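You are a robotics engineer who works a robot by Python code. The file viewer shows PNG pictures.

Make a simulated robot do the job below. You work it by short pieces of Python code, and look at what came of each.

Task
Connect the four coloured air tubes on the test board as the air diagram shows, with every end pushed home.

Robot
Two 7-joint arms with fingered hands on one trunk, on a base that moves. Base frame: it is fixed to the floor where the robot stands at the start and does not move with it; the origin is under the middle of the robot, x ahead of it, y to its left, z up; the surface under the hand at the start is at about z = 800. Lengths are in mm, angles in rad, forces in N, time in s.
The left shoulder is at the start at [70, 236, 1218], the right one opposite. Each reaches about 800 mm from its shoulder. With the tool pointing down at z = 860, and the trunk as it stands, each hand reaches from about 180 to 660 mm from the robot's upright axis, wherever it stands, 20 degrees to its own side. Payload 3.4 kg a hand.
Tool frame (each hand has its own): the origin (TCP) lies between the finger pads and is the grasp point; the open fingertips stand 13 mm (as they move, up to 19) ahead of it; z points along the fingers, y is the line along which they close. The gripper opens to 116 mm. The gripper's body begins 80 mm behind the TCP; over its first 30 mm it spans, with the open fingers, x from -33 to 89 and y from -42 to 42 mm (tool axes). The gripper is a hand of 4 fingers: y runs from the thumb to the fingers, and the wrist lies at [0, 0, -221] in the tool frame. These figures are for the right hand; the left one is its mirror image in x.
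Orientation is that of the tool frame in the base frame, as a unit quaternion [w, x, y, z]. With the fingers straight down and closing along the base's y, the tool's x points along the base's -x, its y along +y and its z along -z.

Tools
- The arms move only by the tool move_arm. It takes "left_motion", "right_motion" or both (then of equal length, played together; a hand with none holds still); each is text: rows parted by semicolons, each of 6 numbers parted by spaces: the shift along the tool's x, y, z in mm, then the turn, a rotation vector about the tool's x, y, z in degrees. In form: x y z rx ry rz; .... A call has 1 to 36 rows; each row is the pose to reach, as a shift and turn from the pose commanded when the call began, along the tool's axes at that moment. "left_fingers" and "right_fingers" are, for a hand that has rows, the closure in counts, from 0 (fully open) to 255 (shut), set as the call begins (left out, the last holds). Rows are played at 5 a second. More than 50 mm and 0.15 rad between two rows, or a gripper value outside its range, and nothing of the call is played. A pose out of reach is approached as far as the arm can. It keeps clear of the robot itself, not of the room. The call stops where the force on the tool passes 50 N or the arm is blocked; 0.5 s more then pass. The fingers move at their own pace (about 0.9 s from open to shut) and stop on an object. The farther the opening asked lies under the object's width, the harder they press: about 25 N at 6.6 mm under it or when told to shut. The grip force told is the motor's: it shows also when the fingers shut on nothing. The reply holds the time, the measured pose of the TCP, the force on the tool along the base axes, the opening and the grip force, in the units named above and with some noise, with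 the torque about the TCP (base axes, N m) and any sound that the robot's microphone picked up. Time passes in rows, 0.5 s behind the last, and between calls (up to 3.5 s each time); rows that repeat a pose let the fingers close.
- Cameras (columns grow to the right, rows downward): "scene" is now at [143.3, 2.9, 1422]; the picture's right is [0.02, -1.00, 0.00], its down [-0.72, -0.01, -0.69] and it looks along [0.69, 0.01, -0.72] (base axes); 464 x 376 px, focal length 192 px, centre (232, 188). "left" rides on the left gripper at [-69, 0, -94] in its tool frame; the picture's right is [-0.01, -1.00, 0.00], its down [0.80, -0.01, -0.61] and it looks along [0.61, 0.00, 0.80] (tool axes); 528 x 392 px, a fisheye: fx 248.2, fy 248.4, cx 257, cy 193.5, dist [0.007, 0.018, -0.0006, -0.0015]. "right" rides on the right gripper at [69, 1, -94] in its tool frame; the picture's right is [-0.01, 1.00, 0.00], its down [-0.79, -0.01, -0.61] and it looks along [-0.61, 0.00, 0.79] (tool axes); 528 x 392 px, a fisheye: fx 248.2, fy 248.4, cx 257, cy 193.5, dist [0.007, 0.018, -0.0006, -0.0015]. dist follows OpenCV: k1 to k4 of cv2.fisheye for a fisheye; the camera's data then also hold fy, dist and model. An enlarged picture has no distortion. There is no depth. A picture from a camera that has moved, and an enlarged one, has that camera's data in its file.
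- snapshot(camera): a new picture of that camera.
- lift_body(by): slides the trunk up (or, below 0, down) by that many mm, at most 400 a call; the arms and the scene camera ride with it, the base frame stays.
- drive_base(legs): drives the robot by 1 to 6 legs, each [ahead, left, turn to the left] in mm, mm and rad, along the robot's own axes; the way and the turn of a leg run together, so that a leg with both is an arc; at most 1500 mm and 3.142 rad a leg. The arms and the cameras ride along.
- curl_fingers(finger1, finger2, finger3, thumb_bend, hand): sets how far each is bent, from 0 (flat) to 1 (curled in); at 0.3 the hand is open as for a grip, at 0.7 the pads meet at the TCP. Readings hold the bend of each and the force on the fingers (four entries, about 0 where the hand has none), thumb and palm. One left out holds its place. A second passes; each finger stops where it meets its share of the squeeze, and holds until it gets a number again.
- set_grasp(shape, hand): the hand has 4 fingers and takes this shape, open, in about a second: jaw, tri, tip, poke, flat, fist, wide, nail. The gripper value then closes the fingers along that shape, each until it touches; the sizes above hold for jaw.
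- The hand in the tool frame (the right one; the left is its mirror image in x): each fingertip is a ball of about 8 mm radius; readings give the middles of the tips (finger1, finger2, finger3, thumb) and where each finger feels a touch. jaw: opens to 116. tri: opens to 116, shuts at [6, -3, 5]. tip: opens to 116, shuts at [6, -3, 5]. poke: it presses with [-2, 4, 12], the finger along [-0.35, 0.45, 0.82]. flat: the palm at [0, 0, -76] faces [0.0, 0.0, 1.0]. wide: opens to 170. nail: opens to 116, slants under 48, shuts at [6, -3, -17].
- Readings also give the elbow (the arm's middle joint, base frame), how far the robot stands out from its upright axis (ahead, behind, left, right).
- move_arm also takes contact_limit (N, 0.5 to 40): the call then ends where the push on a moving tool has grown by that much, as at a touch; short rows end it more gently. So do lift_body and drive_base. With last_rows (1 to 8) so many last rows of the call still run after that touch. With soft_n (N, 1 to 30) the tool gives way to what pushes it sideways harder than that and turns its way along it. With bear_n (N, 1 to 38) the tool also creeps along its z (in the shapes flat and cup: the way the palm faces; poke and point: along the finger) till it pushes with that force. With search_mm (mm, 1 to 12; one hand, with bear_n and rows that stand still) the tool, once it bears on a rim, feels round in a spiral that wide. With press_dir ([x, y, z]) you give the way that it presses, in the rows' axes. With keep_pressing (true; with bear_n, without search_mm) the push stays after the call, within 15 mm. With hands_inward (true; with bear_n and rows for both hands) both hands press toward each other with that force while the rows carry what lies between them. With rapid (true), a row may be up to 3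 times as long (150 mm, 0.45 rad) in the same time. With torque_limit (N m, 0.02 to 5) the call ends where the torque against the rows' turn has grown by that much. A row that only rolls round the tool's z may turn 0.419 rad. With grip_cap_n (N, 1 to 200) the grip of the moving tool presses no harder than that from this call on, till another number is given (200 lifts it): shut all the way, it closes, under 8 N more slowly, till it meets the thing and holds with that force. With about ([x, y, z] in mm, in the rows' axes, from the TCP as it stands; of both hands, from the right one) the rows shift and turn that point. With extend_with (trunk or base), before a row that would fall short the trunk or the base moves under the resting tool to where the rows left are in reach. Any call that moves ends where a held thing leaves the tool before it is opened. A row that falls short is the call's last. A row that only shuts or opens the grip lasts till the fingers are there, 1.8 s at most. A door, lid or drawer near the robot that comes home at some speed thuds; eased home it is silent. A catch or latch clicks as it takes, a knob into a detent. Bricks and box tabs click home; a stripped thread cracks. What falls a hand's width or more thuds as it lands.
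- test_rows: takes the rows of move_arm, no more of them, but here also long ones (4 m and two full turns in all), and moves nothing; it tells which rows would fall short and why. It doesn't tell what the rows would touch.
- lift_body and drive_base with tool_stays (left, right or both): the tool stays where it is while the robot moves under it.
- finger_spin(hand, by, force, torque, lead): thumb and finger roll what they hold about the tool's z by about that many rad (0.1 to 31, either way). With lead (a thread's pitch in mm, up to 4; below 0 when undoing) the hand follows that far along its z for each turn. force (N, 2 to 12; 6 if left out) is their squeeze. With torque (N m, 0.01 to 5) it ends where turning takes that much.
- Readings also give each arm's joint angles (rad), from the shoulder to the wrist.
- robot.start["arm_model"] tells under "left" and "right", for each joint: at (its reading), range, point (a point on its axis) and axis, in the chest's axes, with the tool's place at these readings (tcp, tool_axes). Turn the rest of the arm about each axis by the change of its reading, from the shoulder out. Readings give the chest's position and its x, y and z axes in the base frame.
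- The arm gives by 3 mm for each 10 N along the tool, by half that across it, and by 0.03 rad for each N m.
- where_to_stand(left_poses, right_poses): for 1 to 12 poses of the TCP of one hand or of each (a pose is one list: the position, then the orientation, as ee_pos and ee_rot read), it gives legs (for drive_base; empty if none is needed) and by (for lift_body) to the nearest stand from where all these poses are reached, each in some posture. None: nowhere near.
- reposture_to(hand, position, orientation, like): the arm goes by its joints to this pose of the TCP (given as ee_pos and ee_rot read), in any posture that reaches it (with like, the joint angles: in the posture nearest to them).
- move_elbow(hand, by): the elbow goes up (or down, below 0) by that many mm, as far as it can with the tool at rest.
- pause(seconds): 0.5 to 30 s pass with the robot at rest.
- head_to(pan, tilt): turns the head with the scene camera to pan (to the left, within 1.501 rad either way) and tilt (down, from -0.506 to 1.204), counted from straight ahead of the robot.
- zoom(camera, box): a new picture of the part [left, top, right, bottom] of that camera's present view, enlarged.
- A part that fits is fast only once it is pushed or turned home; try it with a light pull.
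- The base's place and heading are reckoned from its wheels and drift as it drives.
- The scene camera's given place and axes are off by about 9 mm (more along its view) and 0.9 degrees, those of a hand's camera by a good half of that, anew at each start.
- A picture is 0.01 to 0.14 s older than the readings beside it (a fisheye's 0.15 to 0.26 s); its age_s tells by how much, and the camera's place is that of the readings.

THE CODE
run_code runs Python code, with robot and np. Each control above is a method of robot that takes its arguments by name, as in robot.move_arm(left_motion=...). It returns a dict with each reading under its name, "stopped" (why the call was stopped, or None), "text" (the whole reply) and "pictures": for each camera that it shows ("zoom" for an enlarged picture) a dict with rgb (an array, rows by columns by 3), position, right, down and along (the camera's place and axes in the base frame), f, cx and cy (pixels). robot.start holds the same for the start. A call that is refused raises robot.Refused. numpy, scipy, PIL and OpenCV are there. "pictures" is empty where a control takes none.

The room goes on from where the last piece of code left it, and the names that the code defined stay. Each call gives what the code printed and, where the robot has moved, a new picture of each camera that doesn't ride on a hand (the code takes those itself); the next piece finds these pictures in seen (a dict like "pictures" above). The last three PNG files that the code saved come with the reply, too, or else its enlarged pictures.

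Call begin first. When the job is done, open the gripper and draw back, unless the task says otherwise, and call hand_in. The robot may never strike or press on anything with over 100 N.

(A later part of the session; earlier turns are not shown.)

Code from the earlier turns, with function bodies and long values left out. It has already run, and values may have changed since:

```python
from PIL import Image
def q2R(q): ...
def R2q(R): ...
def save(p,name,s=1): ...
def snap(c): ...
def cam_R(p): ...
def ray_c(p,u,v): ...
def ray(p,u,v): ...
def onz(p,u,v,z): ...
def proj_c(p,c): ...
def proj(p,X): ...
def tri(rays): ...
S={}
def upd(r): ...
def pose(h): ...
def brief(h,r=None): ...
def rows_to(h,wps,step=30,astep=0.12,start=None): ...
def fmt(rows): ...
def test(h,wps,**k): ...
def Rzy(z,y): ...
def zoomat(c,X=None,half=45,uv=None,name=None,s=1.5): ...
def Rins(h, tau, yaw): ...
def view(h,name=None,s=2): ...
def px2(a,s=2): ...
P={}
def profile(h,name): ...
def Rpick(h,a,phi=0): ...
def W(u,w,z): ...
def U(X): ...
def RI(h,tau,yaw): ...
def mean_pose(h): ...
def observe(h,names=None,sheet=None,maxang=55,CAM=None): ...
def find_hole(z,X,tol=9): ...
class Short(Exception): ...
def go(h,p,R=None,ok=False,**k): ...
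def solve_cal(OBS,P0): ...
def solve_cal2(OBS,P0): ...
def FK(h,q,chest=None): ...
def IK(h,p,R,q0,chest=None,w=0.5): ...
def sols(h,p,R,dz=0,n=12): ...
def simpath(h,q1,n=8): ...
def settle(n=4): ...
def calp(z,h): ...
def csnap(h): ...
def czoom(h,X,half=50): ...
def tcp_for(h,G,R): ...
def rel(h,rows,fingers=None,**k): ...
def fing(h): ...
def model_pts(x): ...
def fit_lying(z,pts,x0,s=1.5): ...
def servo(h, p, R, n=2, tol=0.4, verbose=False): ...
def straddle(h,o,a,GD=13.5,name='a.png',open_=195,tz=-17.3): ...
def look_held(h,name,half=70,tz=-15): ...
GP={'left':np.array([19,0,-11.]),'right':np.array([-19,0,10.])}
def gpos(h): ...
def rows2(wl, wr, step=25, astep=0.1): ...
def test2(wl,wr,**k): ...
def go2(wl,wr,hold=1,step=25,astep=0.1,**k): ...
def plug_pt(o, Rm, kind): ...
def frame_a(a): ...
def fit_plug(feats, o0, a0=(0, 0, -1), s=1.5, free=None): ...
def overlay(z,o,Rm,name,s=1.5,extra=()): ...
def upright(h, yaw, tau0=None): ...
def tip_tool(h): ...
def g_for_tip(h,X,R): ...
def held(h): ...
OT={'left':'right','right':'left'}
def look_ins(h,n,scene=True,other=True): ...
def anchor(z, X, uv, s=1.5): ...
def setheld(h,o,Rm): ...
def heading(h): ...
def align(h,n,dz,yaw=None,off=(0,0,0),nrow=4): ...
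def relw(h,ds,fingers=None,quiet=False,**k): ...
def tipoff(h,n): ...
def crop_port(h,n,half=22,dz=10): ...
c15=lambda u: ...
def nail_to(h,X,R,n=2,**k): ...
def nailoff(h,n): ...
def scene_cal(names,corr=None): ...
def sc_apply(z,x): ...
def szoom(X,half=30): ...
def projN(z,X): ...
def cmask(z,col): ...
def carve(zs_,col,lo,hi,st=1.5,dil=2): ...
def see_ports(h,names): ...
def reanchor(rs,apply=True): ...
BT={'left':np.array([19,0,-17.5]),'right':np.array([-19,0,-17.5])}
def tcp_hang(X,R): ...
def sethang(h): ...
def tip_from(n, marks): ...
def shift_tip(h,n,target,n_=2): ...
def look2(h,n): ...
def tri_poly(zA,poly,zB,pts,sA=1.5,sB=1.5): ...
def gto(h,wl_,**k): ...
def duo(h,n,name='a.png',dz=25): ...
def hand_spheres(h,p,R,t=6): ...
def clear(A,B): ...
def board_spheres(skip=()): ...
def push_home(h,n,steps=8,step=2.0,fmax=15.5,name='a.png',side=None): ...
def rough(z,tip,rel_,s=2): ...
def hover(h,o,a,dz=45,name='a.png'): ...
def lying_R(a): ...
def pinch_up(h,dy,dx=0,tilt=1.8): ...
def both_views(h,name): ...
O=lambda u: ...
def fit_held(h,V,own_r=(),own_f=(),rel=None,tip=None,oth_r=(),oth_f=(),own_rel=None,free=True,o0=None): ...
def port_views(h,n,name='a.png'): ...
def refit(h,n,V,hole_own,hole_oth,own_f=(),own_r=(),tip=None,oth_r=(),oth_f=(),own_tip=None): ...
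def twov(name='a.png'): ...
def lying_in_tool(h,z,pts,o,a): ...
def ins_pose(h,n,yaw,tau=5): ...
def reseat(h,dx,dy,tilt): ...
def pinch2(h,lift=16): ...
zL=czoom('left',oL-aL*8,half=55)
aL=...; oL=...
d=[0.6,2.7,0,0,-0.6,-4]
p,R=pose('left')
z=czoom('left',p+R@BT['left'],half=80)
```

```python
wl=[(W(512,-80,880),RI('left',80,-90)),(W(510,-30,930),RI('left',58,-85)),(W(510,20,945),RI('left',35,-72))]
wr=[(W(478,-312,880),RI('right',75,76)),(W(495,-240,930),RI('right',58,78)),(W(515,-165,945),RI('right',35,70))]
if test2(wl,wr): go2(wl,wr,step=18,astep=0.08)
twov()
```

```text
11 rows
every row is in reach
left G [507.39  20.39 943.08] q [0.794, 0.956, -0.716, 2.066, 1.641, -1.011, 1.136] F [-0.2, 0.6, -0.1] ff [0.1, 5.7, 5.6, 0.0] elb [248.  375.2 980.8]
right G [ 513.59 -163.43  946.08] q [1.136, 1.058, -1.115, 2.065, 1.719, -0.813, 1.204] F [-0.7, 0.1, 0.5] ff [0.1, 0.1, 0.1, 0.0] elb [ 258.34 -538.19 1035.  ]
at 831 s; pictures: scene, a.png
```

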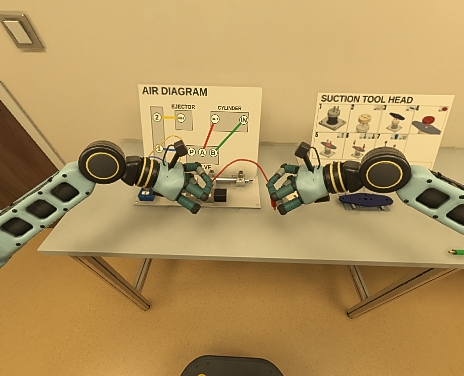

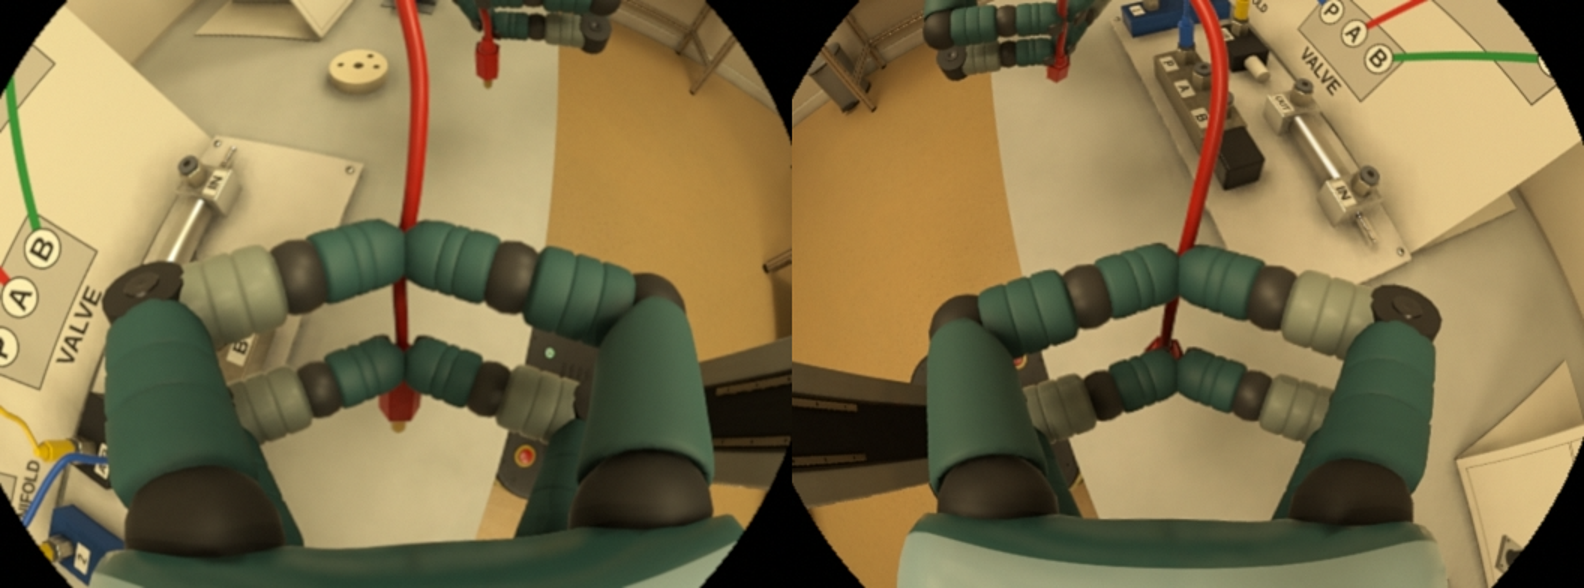

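```python
fing('left'); fing('right')
g=gpos('right'); a=czoom('right',g-[0,0,5],half=80); b=czoom('left',g+[0,0,0],half=45)
Image.fromarray(np.hstack([a['rgb'],b['rgb']]).astype(np.uint8)).resize((1584,792),Image.BICUBIC).save('a.png')
save(szoom(g,30),'b.png',1.5)
```

```text
tips [[-18.6, 8.1, -17.4], [19.0, 7.0, -18.1], [19.5, -7.5, -17.8], [-18.4, -4.9, -17.2]] 
  ff [0.1, 5.7, 5.6, 0.0, 0.1, 0.0] touch [None, [20.6, 2.9, -12.6], [22.1, -3.1, -12.3], None] bend [0.75, 0.76, 0.76, 0.56] M [0.01, 0.02, -0.01]
  tips [[18.6, 7.1, -16.9], [-19.0, 6.8, -18.8], [-19.7, -5.8, -18.8], [18.9, -4.3, -16.2]] 
  ff [0.1, 0.1, 0.1, 0.0, 0.0, 0.0] touch [None, [-22.3, 3.5, -10.1], [-22.9, -4.8, -10.1], None] bend [0.76, 0.77, 0.77, 0.56] M [0.0, 0.02, -0.03]
at 831 s; pictures: a.png, b.png
```

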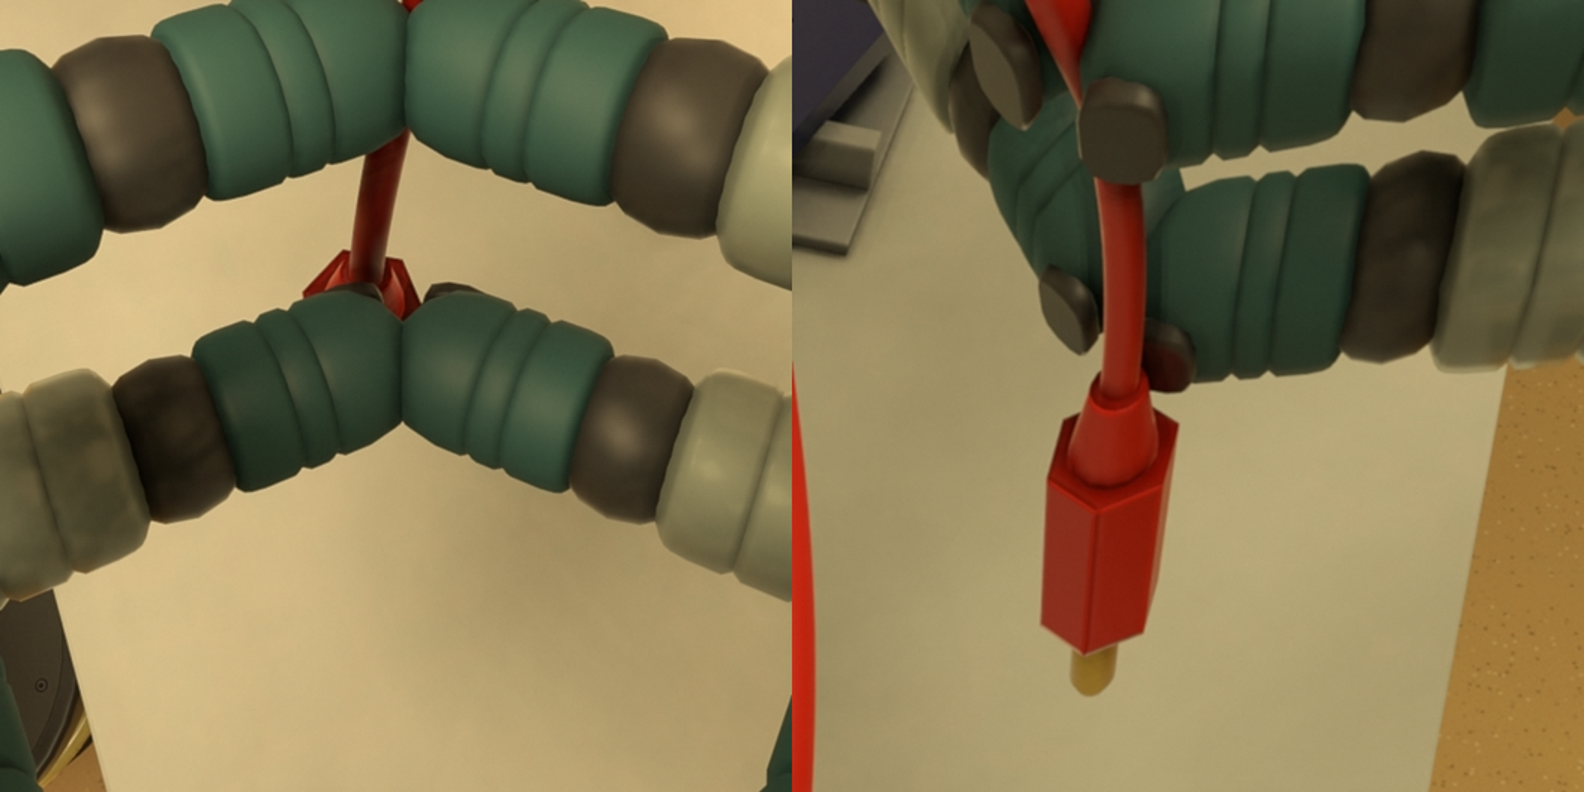

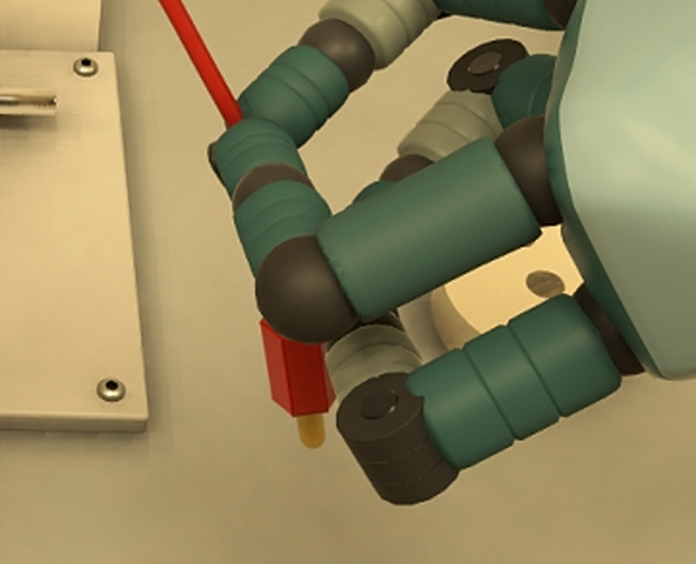

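```python
V=(a,b)
o,Rm=fit_held('right',V,own_r=[(304,294),(344,251),(402,258)],oth_r=[(1178,424),(1161,487),(1097,511),(1047,479)],oth_f=[(1041,624),(1087,655),(1143,632)],tip=(1092,688),o0=gpos('right')+[0,0,-30])
r=upd(robot.curl_fingers(finger2=0.70,finger3=0.70,hand='right')); fing('right'); print(r['text'].split('\n')[-1])
g=gpos('right'); a=czoom('right',g-[0,0,5],half=80); b=czoom('left',g+[0,0,0],half=45)
Image.fromarray(np.hstack([a['rgb'],b['rgb']]).astype(np.uint8)).resize((1584,792),Image.BICUBIC).save('a.png')
```

```text
fit res [0.9 0.3 1.4 0.8 1.9 0.8 0.4 1.5 1.7 0.9 3.4] view off [ 0.02 -0.92 -0.28] tip [ 506.42 -163.2   898.36] axis [-0.17 -0.26 -0.95] tilt 18.0
in tool [-45.8   -5.79   3.86] [-0.95 -0.07  0.3 ]
cone in tool [-19.49  -3.79  -4.56]
  tips [[18.6, 7.1, -16.9], [-18.6, 5.8, -7.9], [-19.1, -5.6, -7.9], [18.9, -4.3, -16.2]] 
  ff [0.1, 0.0, 0.0, 0.0, 0.0, 0.0] touch [None, [-22.3, 3.5, -10.1], [-22.9, -4.8, -10.1], None] bend [0.76, 0.74, 0.74, 0.56] M [0.0, -0.02, 0.01]
head pan, tilt: [0.051, 0.801]
at 832 s; pictures: scene, a.png
```

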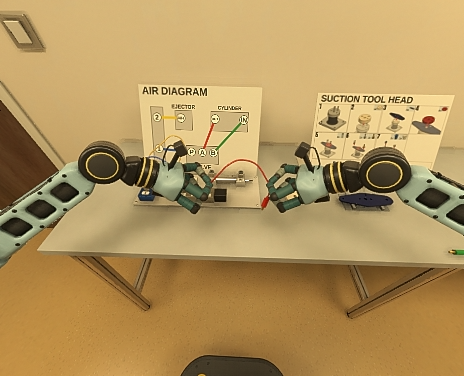

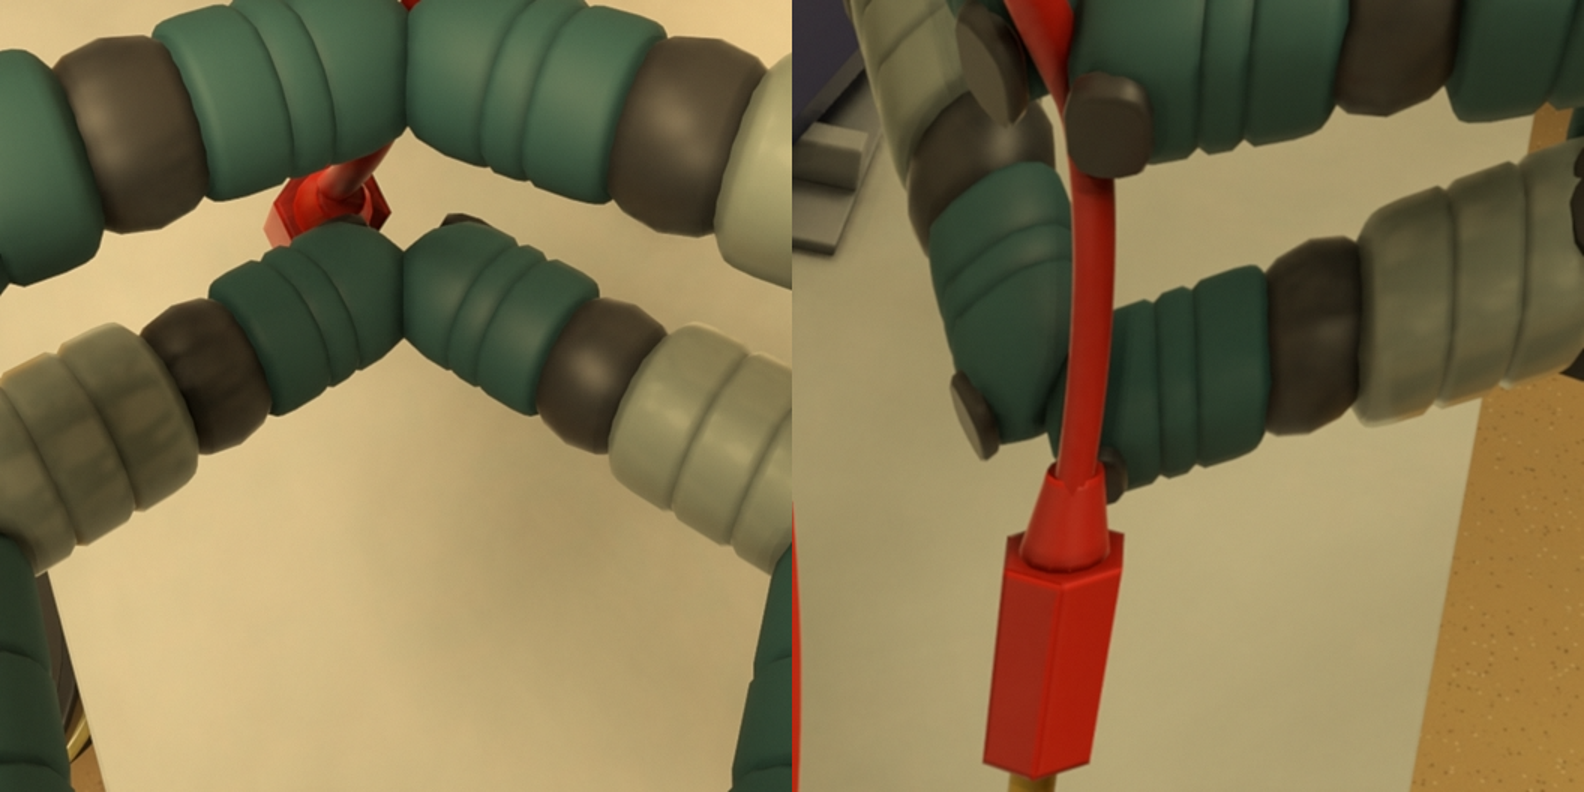

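```python
def rv(h,name='a.png',half=80,half2=45,d=(0,0,0)):
    g=gpos(h)+d; a=czoom(h,g-[0,0,5],half=half); b=czoom(OT[h],g+[0,0,-12],half=half2)
    Image.fromarray(np.hstack([a['rgb'],b['rgb']]).astype(np.uint8)).resize((1584,792),Image.BICUBIC).save(name); return a,b
r=upd(robot.curl_fingers(finger2=0.6,finger3=0.6,hand='right')); fing('right'); settle(2); fing('right'); fing('left')
V=rv('right',half=110)
```

```text
tips [[18.6, 7.1, -16.9], [-18.7, 21.8, 4.6], [-19.2, -23.3, 4.7], [18.9, -4.3, -16.2]] 
  ff [0.0, 0.0, 0.0, 0.0, 0.0, 0.0] touch [None, [-22.3, 3.5, -10.1], [-22.9, -4.8, -10.1], None] bend [0.75, 0.61, 0.59, 0.57] M [0.01, 0.01, 0.02]
  tips [[18.6, 7.1, -16.9], [-18.7, 21.8, 4.6], [-18.8, -22.8, 4.7], [18.9, -4.3, -16.2]] 
  ff [0.0, 0.0, 0.0, 0.0, 0.0, 0.0] touch [None, [-22.3, 3.5, -10.1], [-22.9, -4.8, -10.1], None] bend [0.75, 0.61, 0.6, 0.57] M [-0.01, 0.02, -0.01]
  tips [[-18.6, 8.1, -17.4], [19.0, 7.0, -18.1], [19.5, -7.5, -17.8], [-18.4, -4.9, -17.2]] 
  ff [0.0, 5.6, 5.7, 0.0, 0.1, 0.0] touch [None, [20.8, 2.9, -12.7], [22.1, -3.5, -12.3], None] bend [0.75, 0.76, 0.76, 0.56] M [-0.03, -0.01, -0.03]
at 837 s; pictures: scene, a.png
```

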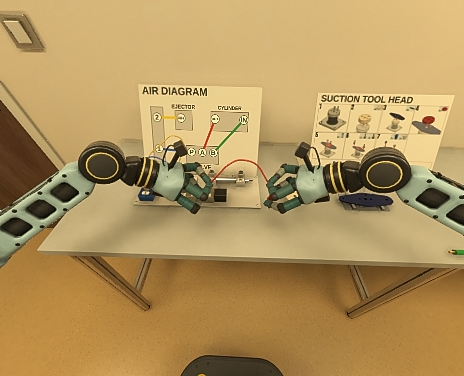

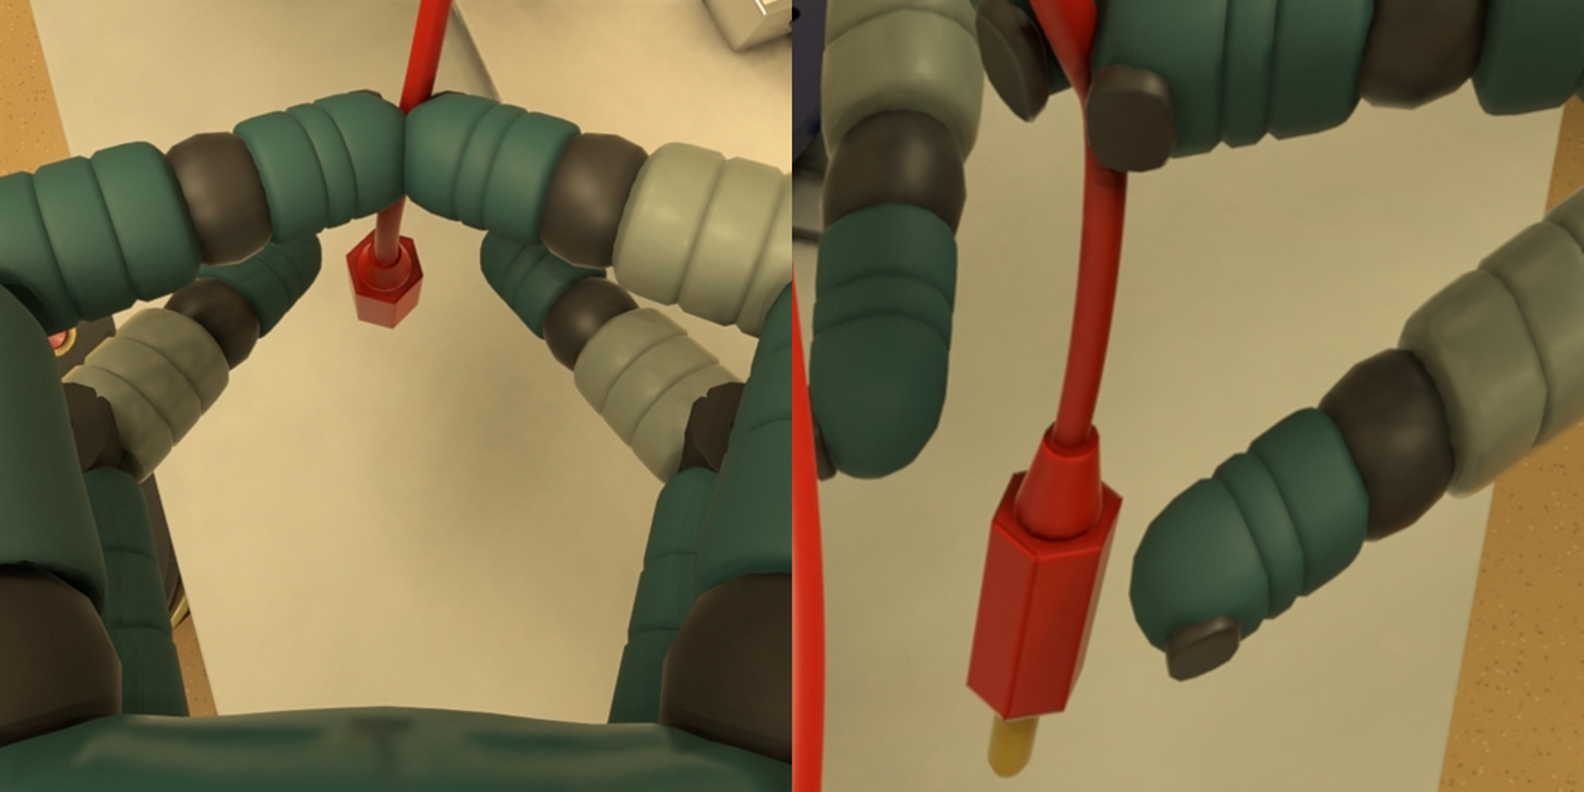

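```python
r=upd(robot.curl_fingers(finger2=0.53,finger3=0.53,hand='right')); fing('right')
wl=[(W(505,10,905),RI('left',28,-68))]
wr=[(W(520,-150,885),RI('right',12,60))]
if test2(wl,wr): go2(wl,wr,step=8,astep=0.04)
settle(2); fing('right')
V=rv('right',half=90)
```

```text
tips [[18.6, 7.1, -16.9], [-18.9, 32.1, 3.8], [-19.6, -31.8, 5.6], [18.9, -4.3, -16.2]] 
  ff [0.0, 0.0, 0.1, 0.1, 0.0, 0.0] touch [None, [-22.3, 3.5, -10.1], [-22.9, -4.8, -10.1], None] bend [0.75, 0.54, 0.53, 0.57] M [-0.03, -0.02, 0.0]
5 rows
every row is in reach
left G [504.94  10.37 906.19] q [0.614, 0.986, -0.719, 2.108, 1.576, -0.78, 1.098] F [-0.3, 0.0, 0.3] ff [0.0, 5.7, 5.1, 0.0] elb [225.05 375.26 964.5 ]
right G [ 523.42 -148.73  884.74] q [0.668, 1.077, -1.04, 2.077, 1.869, -0.201, 0.77] F [0.8, -0.6, -0.8] ff [0.0, 0.0, 0.1, 0.0] elb [ 217.72 -541.02  977.7 ]
  tips [[18.6, 7.1, -16.9], [-18.9, 32.1, 3.8], [-19.6, -31.8, 5.6], [18.9, -4.3, -16.2]] 
  ff [0.0, 0.0, 0.0, 0.1, 0.0, 0.0] touch [None, [-22.3, 3.5, -10.1], [-22.9, -4.8, -10.1], None] bend [0.75, 0.54, 0.53, 0.57] M [0.01, -0.03, 0.03]
at 842 s; pictures: scene, a.png
```

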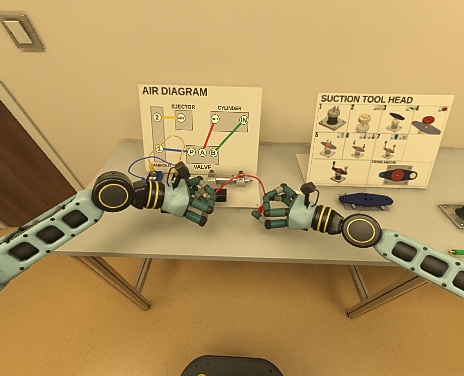

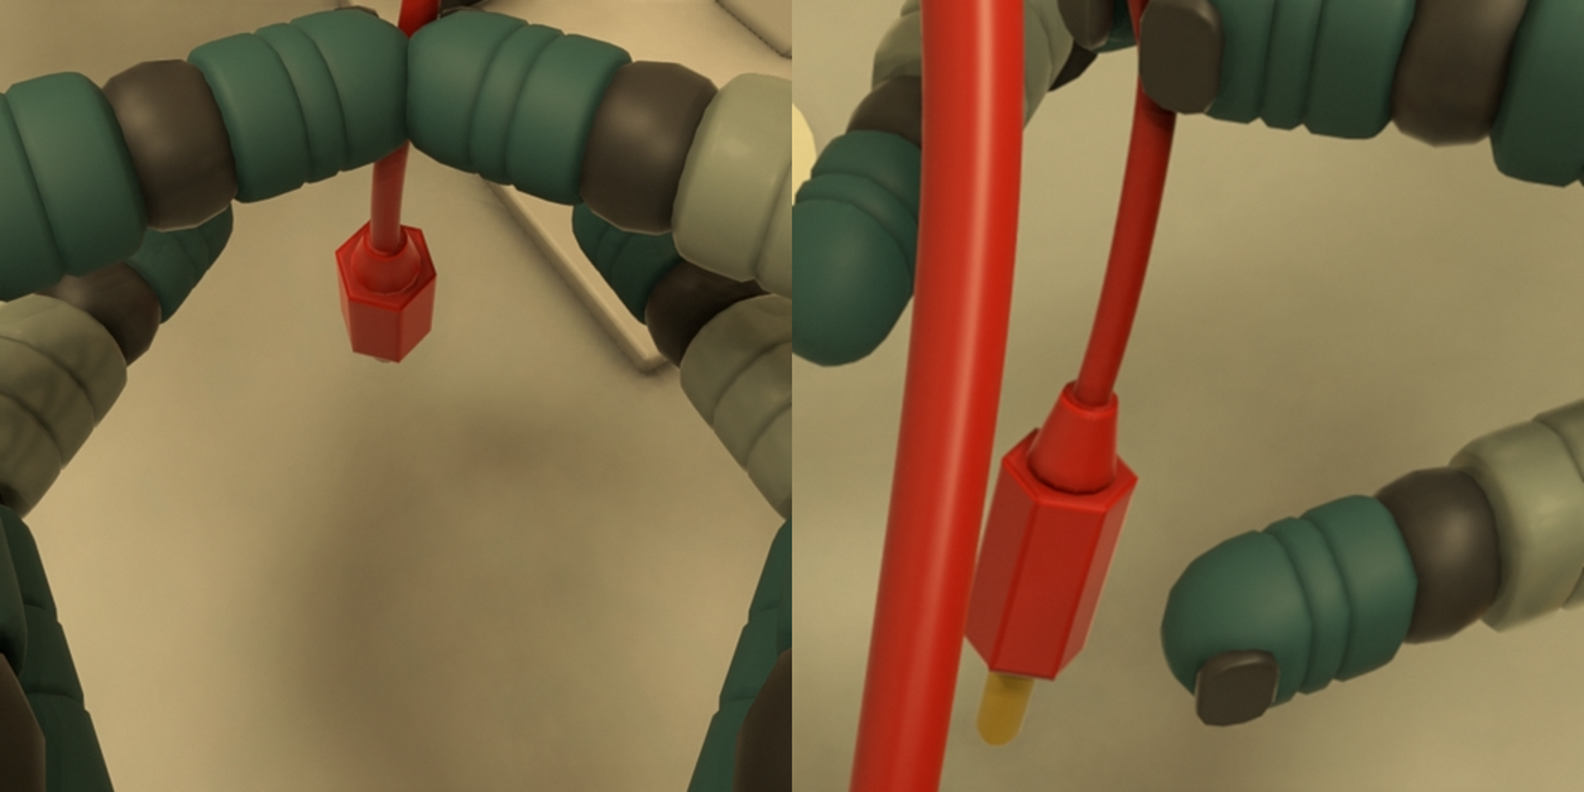

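```python
o,Rm=fit_held('right',V,own_r=[(336,252),(349,294),(402,305),(436,274),(421,230)],own_f=[(353,351),(399,362),(431,329)],oth_r=[(1137,477),(1106,510),(1038,503),(1003,463)],oth_f=[(991,671),(1055,679),(1086,644)],tip=(998,735),o0=gpos('right')+[0,0,-30])
```

```text
fit res [1.4 1.  1.1 1.8 1.9 1.1 0.6 1.  0.4 0.  1.1 2.1 1.2 0.9 2.4 0.3] view off [ 0.08 -3.43  0.12] tip [ 532.08 -127.85  840.58] axis [ 0.04  0.12 -0.99] tilt 7.1
in tool [-44.15  -2.4    8.88] [-0.95 -0.02  0.32]
cone in tool [-17.93  -1.79  -0.02]
at 842 s; pictures: none, as the robot has not moved
```

```python
r=upd(robot.curl_fingers(finger2=0.63,finger3=0.63,hand='right')); fing('right')
r=upd(robot.curl_fingers(finger2=0.71,finger3=0.71,hand='right')); fing('right'); settle(2); fing('right'); print(S['right_finger_force'])
V=rv('right',half=80)
```

```text
tips [[18.6, 7.1, -16.9], [-19.1, 21.5, 4.7], [-18.9, -20.0, 4.8], [18.9, -4.3, -16.2]] 
  ff [0.1, 0.1, 0.0, 0.1, 0.1, 0.0] touch [None, [-22.3, 3.5, -10.1], [-22.9, -4.8, -10.1], None] bend [0.75, 0.61, 0.61, 0.57] M [-0.05, 0.04, 0.01]
  tips [[18.6, 7.1, -16.9], [-19.5, 8.7, 3.5], [-18.4, -9.0, 4.0], [18.9, -4.3, -16.2]] 
  ff [0.0, 0.1, 0.1, 0.1, 0.0, 0.1] touch [None, [-22.3, 3.5, -10.1], [-22.9, -4.8, -10.1], None] bend [0.75, 0.7, 0.7, 0.57] M [-0.03, -0.02, -0.03]
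  tips [[18.6, 7.1, -16.9], [-19.6, 7.8, 4.2], [-19.8, -8.1, 3.4], [18.9, -4.3, -16.2]] 
  ff [0.1, 0.1, 0.1, 0.0, 0.0, 0.0] touch [None, [-22.3, 3.5, -10.1], [-22.9, -4.8, -10.1], None] bend [0.75, 0.71, 0.7, 0.57] M [-0.01, 0.01, 0.0]
0.1
at 845 s; pictures: scene, a.png
```

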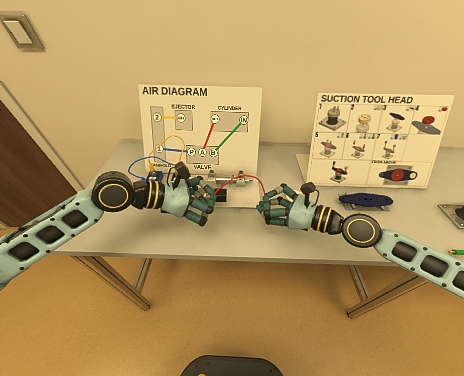

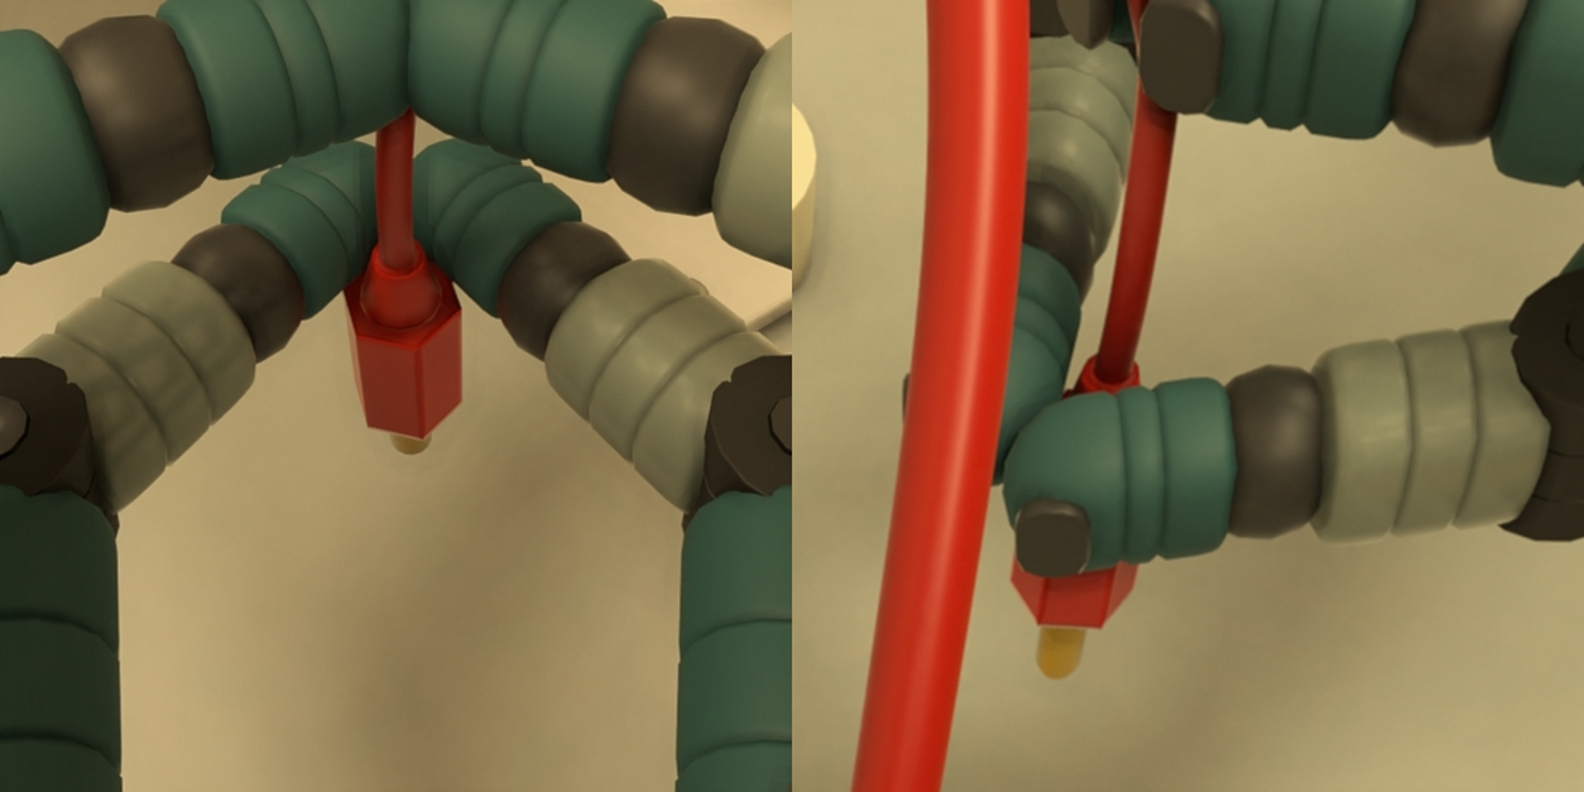

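```python
r=upd(robot.curl_fingers(finger2=0.6,finger3=0.6,hand='right'))
wl=[(W(505,15,915),RI('left',28,-66))]
wr=[(W(515,-140,895),RI('right',42,60))]
if test2(wl,wr): go2(wl,wr,step=8,astep=0.05)
settle(2); fing('right')
V=rv('right',half=90,d=pose('right')[1][:,2]*15)
```

```text
6 rows
every row is in reach
left G [506.18  15.05 913.86] q [0.613, 1.012, -0.709, 2.142, 1.536, -0.763, 1.171] F [0.7, -0.9, 0.2] ff [0.0, 5.7, 5.0, 0.1] elb [219.79 379.21 973.2 ]
right G [ 513.81 -140.54  894.51] q [1.208, 0.956, -1.316, 2.1, 1.292, -0.803, 1.663] F [0.2, 0.6, 0.4] ff [0.0, 0.1, 0.0, 0.0] elb [ 284.51 -519.9  1033.1 ]
  tips [[18.9, 6.9, -16.2], [-19.5, 22.7, 4.0], [-19.3, -23.0, 4.3], [18.9, -4.3, -16.2]] 
  ff [0.0, 0.0, 0.0, 0.0, 0.1, 0.1] touch [None, [-22.3, 3.5, -10.1], [-22.9, -4.8, -10.1], None] bend [0.75, 0.6, 0.6, 0.57] M [-0.02, 0.02, -0.04]
at 850 s; pictures: scene, a.png
```

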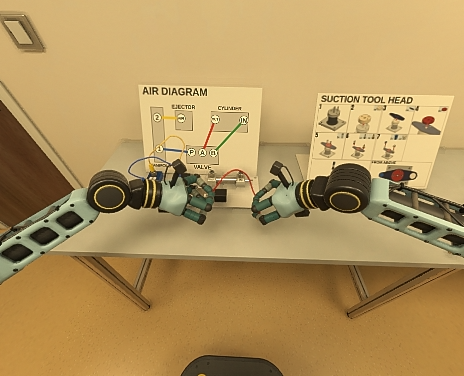

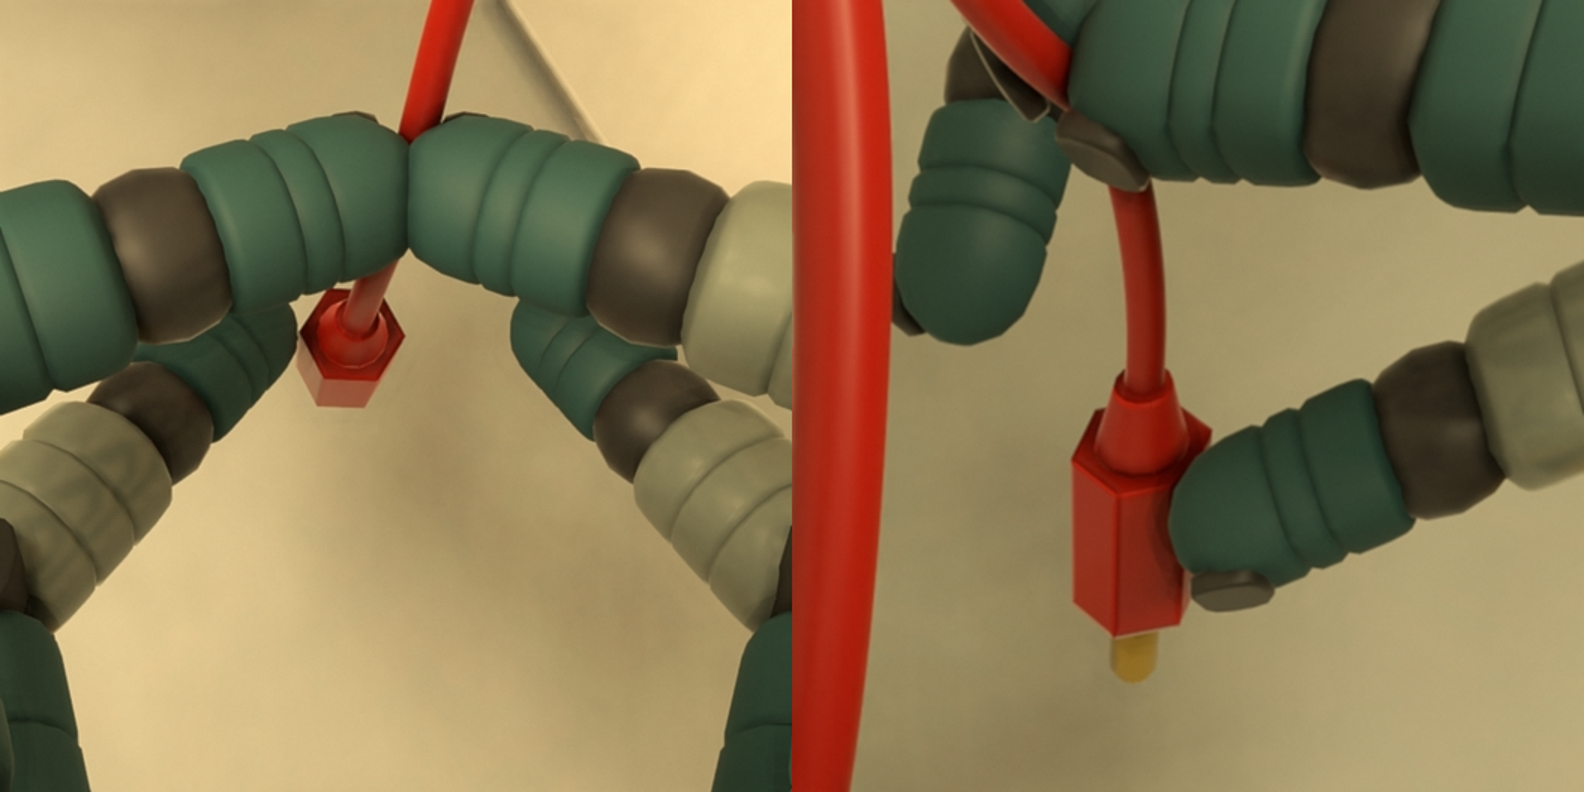

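```python
o,Rm=fit_held('right',V,own_r=[(299,333),(325,375),(380,379),(406,337),(328,290)],own_f=[(316,405),(365,407)],oth_r=[(1211,430),(1117,491),(1073,458),(1095,410)],oth_f=[(1074,599),(1115,636),(1180,624)],tip=(1134,670),o0=gpos('right')+[0,0,-30])
```

```text
fit res [1.1 1.7 1.1 0.9 0.8 1.4 0.5 1.6 1.5 0.8 1.4 2.  0.6 0.4 0.2] view off [ 2.8 -1.2 -0. ] tip [ 509.99 -124.88  841.53] axis [-0.19 -0.07 -0.98] tilt 12.0
in tool [-38.63  -9.55  18.96] [-0.83 -0.14  0.54]
cone in tool [-15.56  -5.7    4.11]
at 850 s; pictures: none, as the robot has not moved
```

```python
gto('right',[(gpos('right'),RI('right',38,57))],step=5,astep=0.03)
r=upd(robot.curl_fingers(finger2=0.63,finger3=0.63,hand='right'))
r=upd(robot.curl_fingers(finger2=0.72,finger3=0.72,hand='right')); fing('right'); settle(2); fing('right'); print(S['right_finger_force'])
V=rv('right',half=90,d=pose('right')[1][:,2]*15)
```

```text
right [ 516.08 -141.41  894.45] [1.157, 0.998, -1.306, 2.14, 1.21, -0.709, 1.74] [ 272.82 -527.62 1029.  ] None
  tips [[18.9, 6.9, -16.2], [-18.4, 12.1, 5.1], [-19.7, -11.8, 5.3], [18.9, -4.3, -16.2]] 
  ff [0.0, 3.1, 3.0, 0.0, 0.1, 0.0] touch [None, [-21.3, 5.5, 4.3], [-21.7, -7.5, 7.3], None] bend [0.75, 0.68, 0.67, 0.57] M [0.01, 0.03, 0.02]
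  tips [[18.9, 6.9, -16.2], [-18.4, 12.1, 5.1], [-19.7, -11.8, 5.3], [18.9, -4.3, -16.2]] 
  ff [0.0, 3.2, 3.1, 0.0, 0.0, 0.1] touch [None, [-20.7, 6.0, 3.6], [-22.0, -7.0, 6.6], None] bend [0.75, 0.68, 0.67, 0.57] M [0.01, -0.03, -0.02]
3.0
at 854 s; pictures: scene, a.png
```

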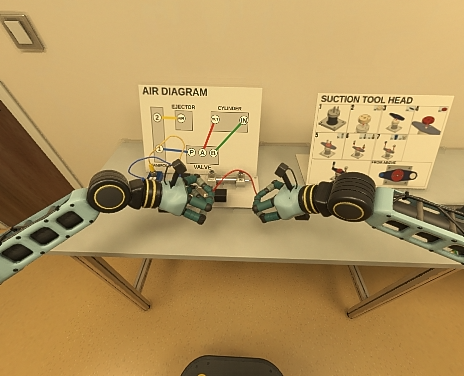

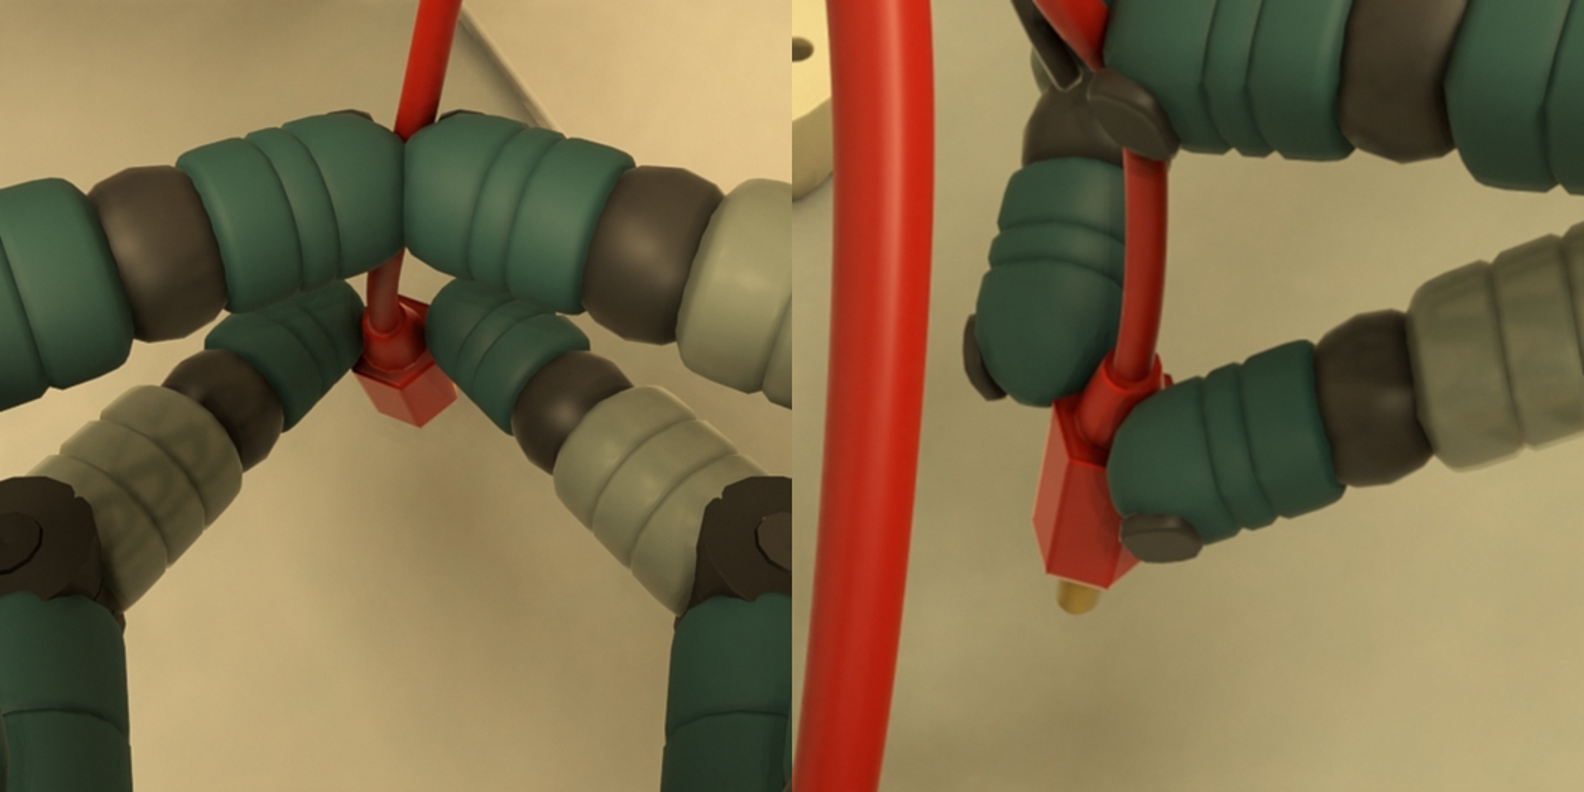

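```python
r=upd(robot.curl_fingers(finger2=0.77,finger3=0.77,hand='right')); fing('right'); settle(2); fing('right'); print(S['right_finger_force'])
V=rv('right',half=70,half2=38,d=pose('right')[1][:,2]*18)
```

```text
tips [[18.9, 6.9, -16.2], [-19.4, 11.2, 4.6], [-19.7, -11.8, 5.3], [18.9, -4.3, -16.2]] 
  ff [0.0, 5.0, 4.8, 0.0, 0.0, 0.0] touch [None, [-20.9, 6.1, 5.2], [-20.8, -7.0, 7.0], None] bend [0.75, 0.68, 0.67, 0.57] M [0.02, -0.01, -0.03]
  tips [[18.9, 6.9, -16.2], [-19.4, 11.2, 4.6], [-19.7, -11.8, 5.3], [18.9, -4.3, -16.2]] 
  ff [0.0, 4.9, 4.8, 0.1, 0.1, 0.0] touch [None, [-20.8, 6.0, 5.0], [-20.7, -7.6, 6.9], None] bend [0.75, 0.68, 0.67, 0.57] M [0.0, 0.0, 0.01]
5.0
at 856 s; pictures: scene, a.png
```

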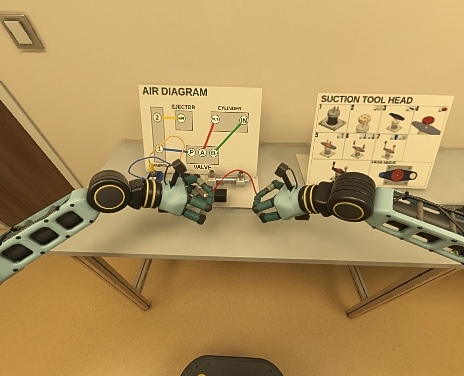

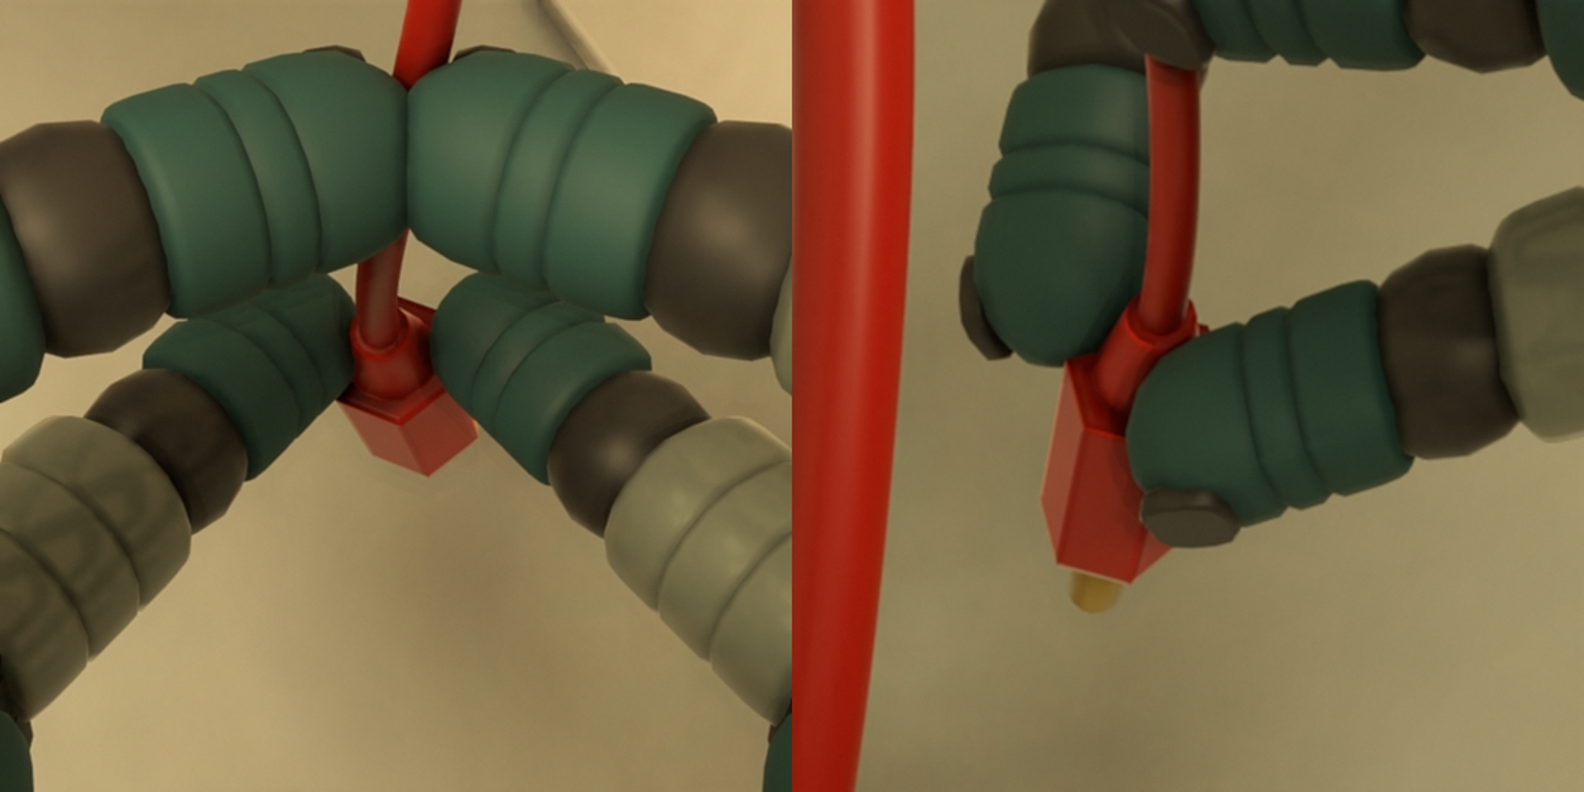

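```python
o,Rm=fit_held('right',V,own_r=[(339,401),(401,422),(446,392),(398,297)],own_f=[(372,452),(429,476),(478,434)],oth_r=[(1066,361),(1085,429)],oth_f=[(1041,499),(1057,563),(1132,583)],tip=(1097,592),o0=gpos('right')+[0,0,-30])
```

```text
fit res [1.5 0.9 6.8 6.9 1.7 0.6 4.1 1.9 0.1 0.8 0.7 1.5 1.5] view off [ 1.12 -3.49  1.51] tip [ 525.99 -134.65  838.59] axis [ 0.01 -0.23 -0.97] tilt 13.4
in tool [-43.94   3.16  18.96] [-0.88  0.14  0.44]
cone in tool [-19.45  -0.81   6.64]
at 856 s; pictures: none, as the robot has not moved
```

```python
Rr=upright('right',55); print(Rr[:,2],Rr[:,1])
wl=[(W(515,25,945),RI('left',22,-55))]; wr=[(W(560,-120,945),Rr)]
if test2(wl,wr): go2(wl,wr,step=12,astep=0.05)
r=upd(robot.move_elbow(hand='left',by=-90)); print(S['left_joint angles'],U(np.array(S['left_elbow']))); fing('left')
r=upd(robot.move_elbow(hand='right',by=-50)); print(S['right_joint angles'],U(np.array(S['right_elbow']))); fing('right')
gR=g_for_tip('right',P['OUT']+[0,0,35],Rr); print(U(gR))
wl=[(W(535,50,940),RI('left',14,-38)),(W(560,75,925),RI('left',8,-24))]; wr=[((gpos('right')+gR)/2+[0,0,10],Rr),(gR,Rr)]
test2(wl,wr)
Rl=RI('left',8,-24)
print(clear(hand_spheres('left',W(560,75,908)-Rl@GP['left'],Rl,8),board_spheres()),clear(hand_spheres('left',W(560,75,908)-Rl@GP['left'],Rl,8),hand_spheres('right',gR-[0,0,35]-Rr@GP['right'],Rr,8)),clear(hand_spheres('right',gR-[0,0,49]-Rr@GP['right'],Rr,8),board_spheres(['OUT'])))
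twov()
```

```text
[ 0.34  0.83 -0.44] [ 0.89 -0.44 -0.14]
3 rows
every row is in reach
left G [513.59  25.32 944.69] q [0.545, 1.089, -0.639, 2.255, 1.3, -0.6, 1.487] F [-0.2, 0.3, -0.4] ff [0.0, 5.5, 4.9, 0.0] elb [202.89 393.38 982.  ]
right G [ 559.85 -119.87  945.56] q [1.141, 0.922, -1.204, 2.039, 1.187, -0.6, 1.908] F [-0.7, -0.4, 0.2] ff [0.1, 5.0, 4.9, 0.0] elb [ 287.15 -516.4  1020.8 ]
[0.251, 0.7, -0.246, 2.255, 1.194, -0.972, 1.309] [191.89 331.9  890.3 ]
  tips [[-18.7, 7.1, -16.8], [19.0, 7.0, -18.1], [19.5, -7.5, -17.8], [-18.4, -4.9, -17.2]] 
  ff [0.0, 9.9, 9.2, 0.0, 0.0, 0.1] touch [None, [22.2, 3.2, -10.8], [23.2, -3.1, -10.3], None] bend [0.75, 0.76, 0.76, 0.57] M [0.02, 0.0, -0.02]
[0.911, 0.84, -0.937, 2.037, 1.155, -0.742, 1.808] [ 278.05 -501.73  980.  ]
  tips [[18.9, 6.9, -16.2], [-19.4, 11.2, 4.6], [-19.7, -11.8, 5.3], [18.9, -4.3, -16.2]] 
  ff [0.0, 5.1, 5.0, 0.0, 0.0, 0.1] touch [None, [-20.9, 6.3, 5.0], [-22.1, -7.0, 7.4], None] bend [0.75, 0.68, 0.67, 0.57] M [-0.02, 0.03, 0.01]
[686.69   5.73 944.08]
8 rows
every row is in reach
(49.1, 'lo+', 'Pcone') (58.4, 'up-n', 'lo-k') (39.9, 'lo+k', 'IN')
at 860 s; pictures: scene, a.png
```

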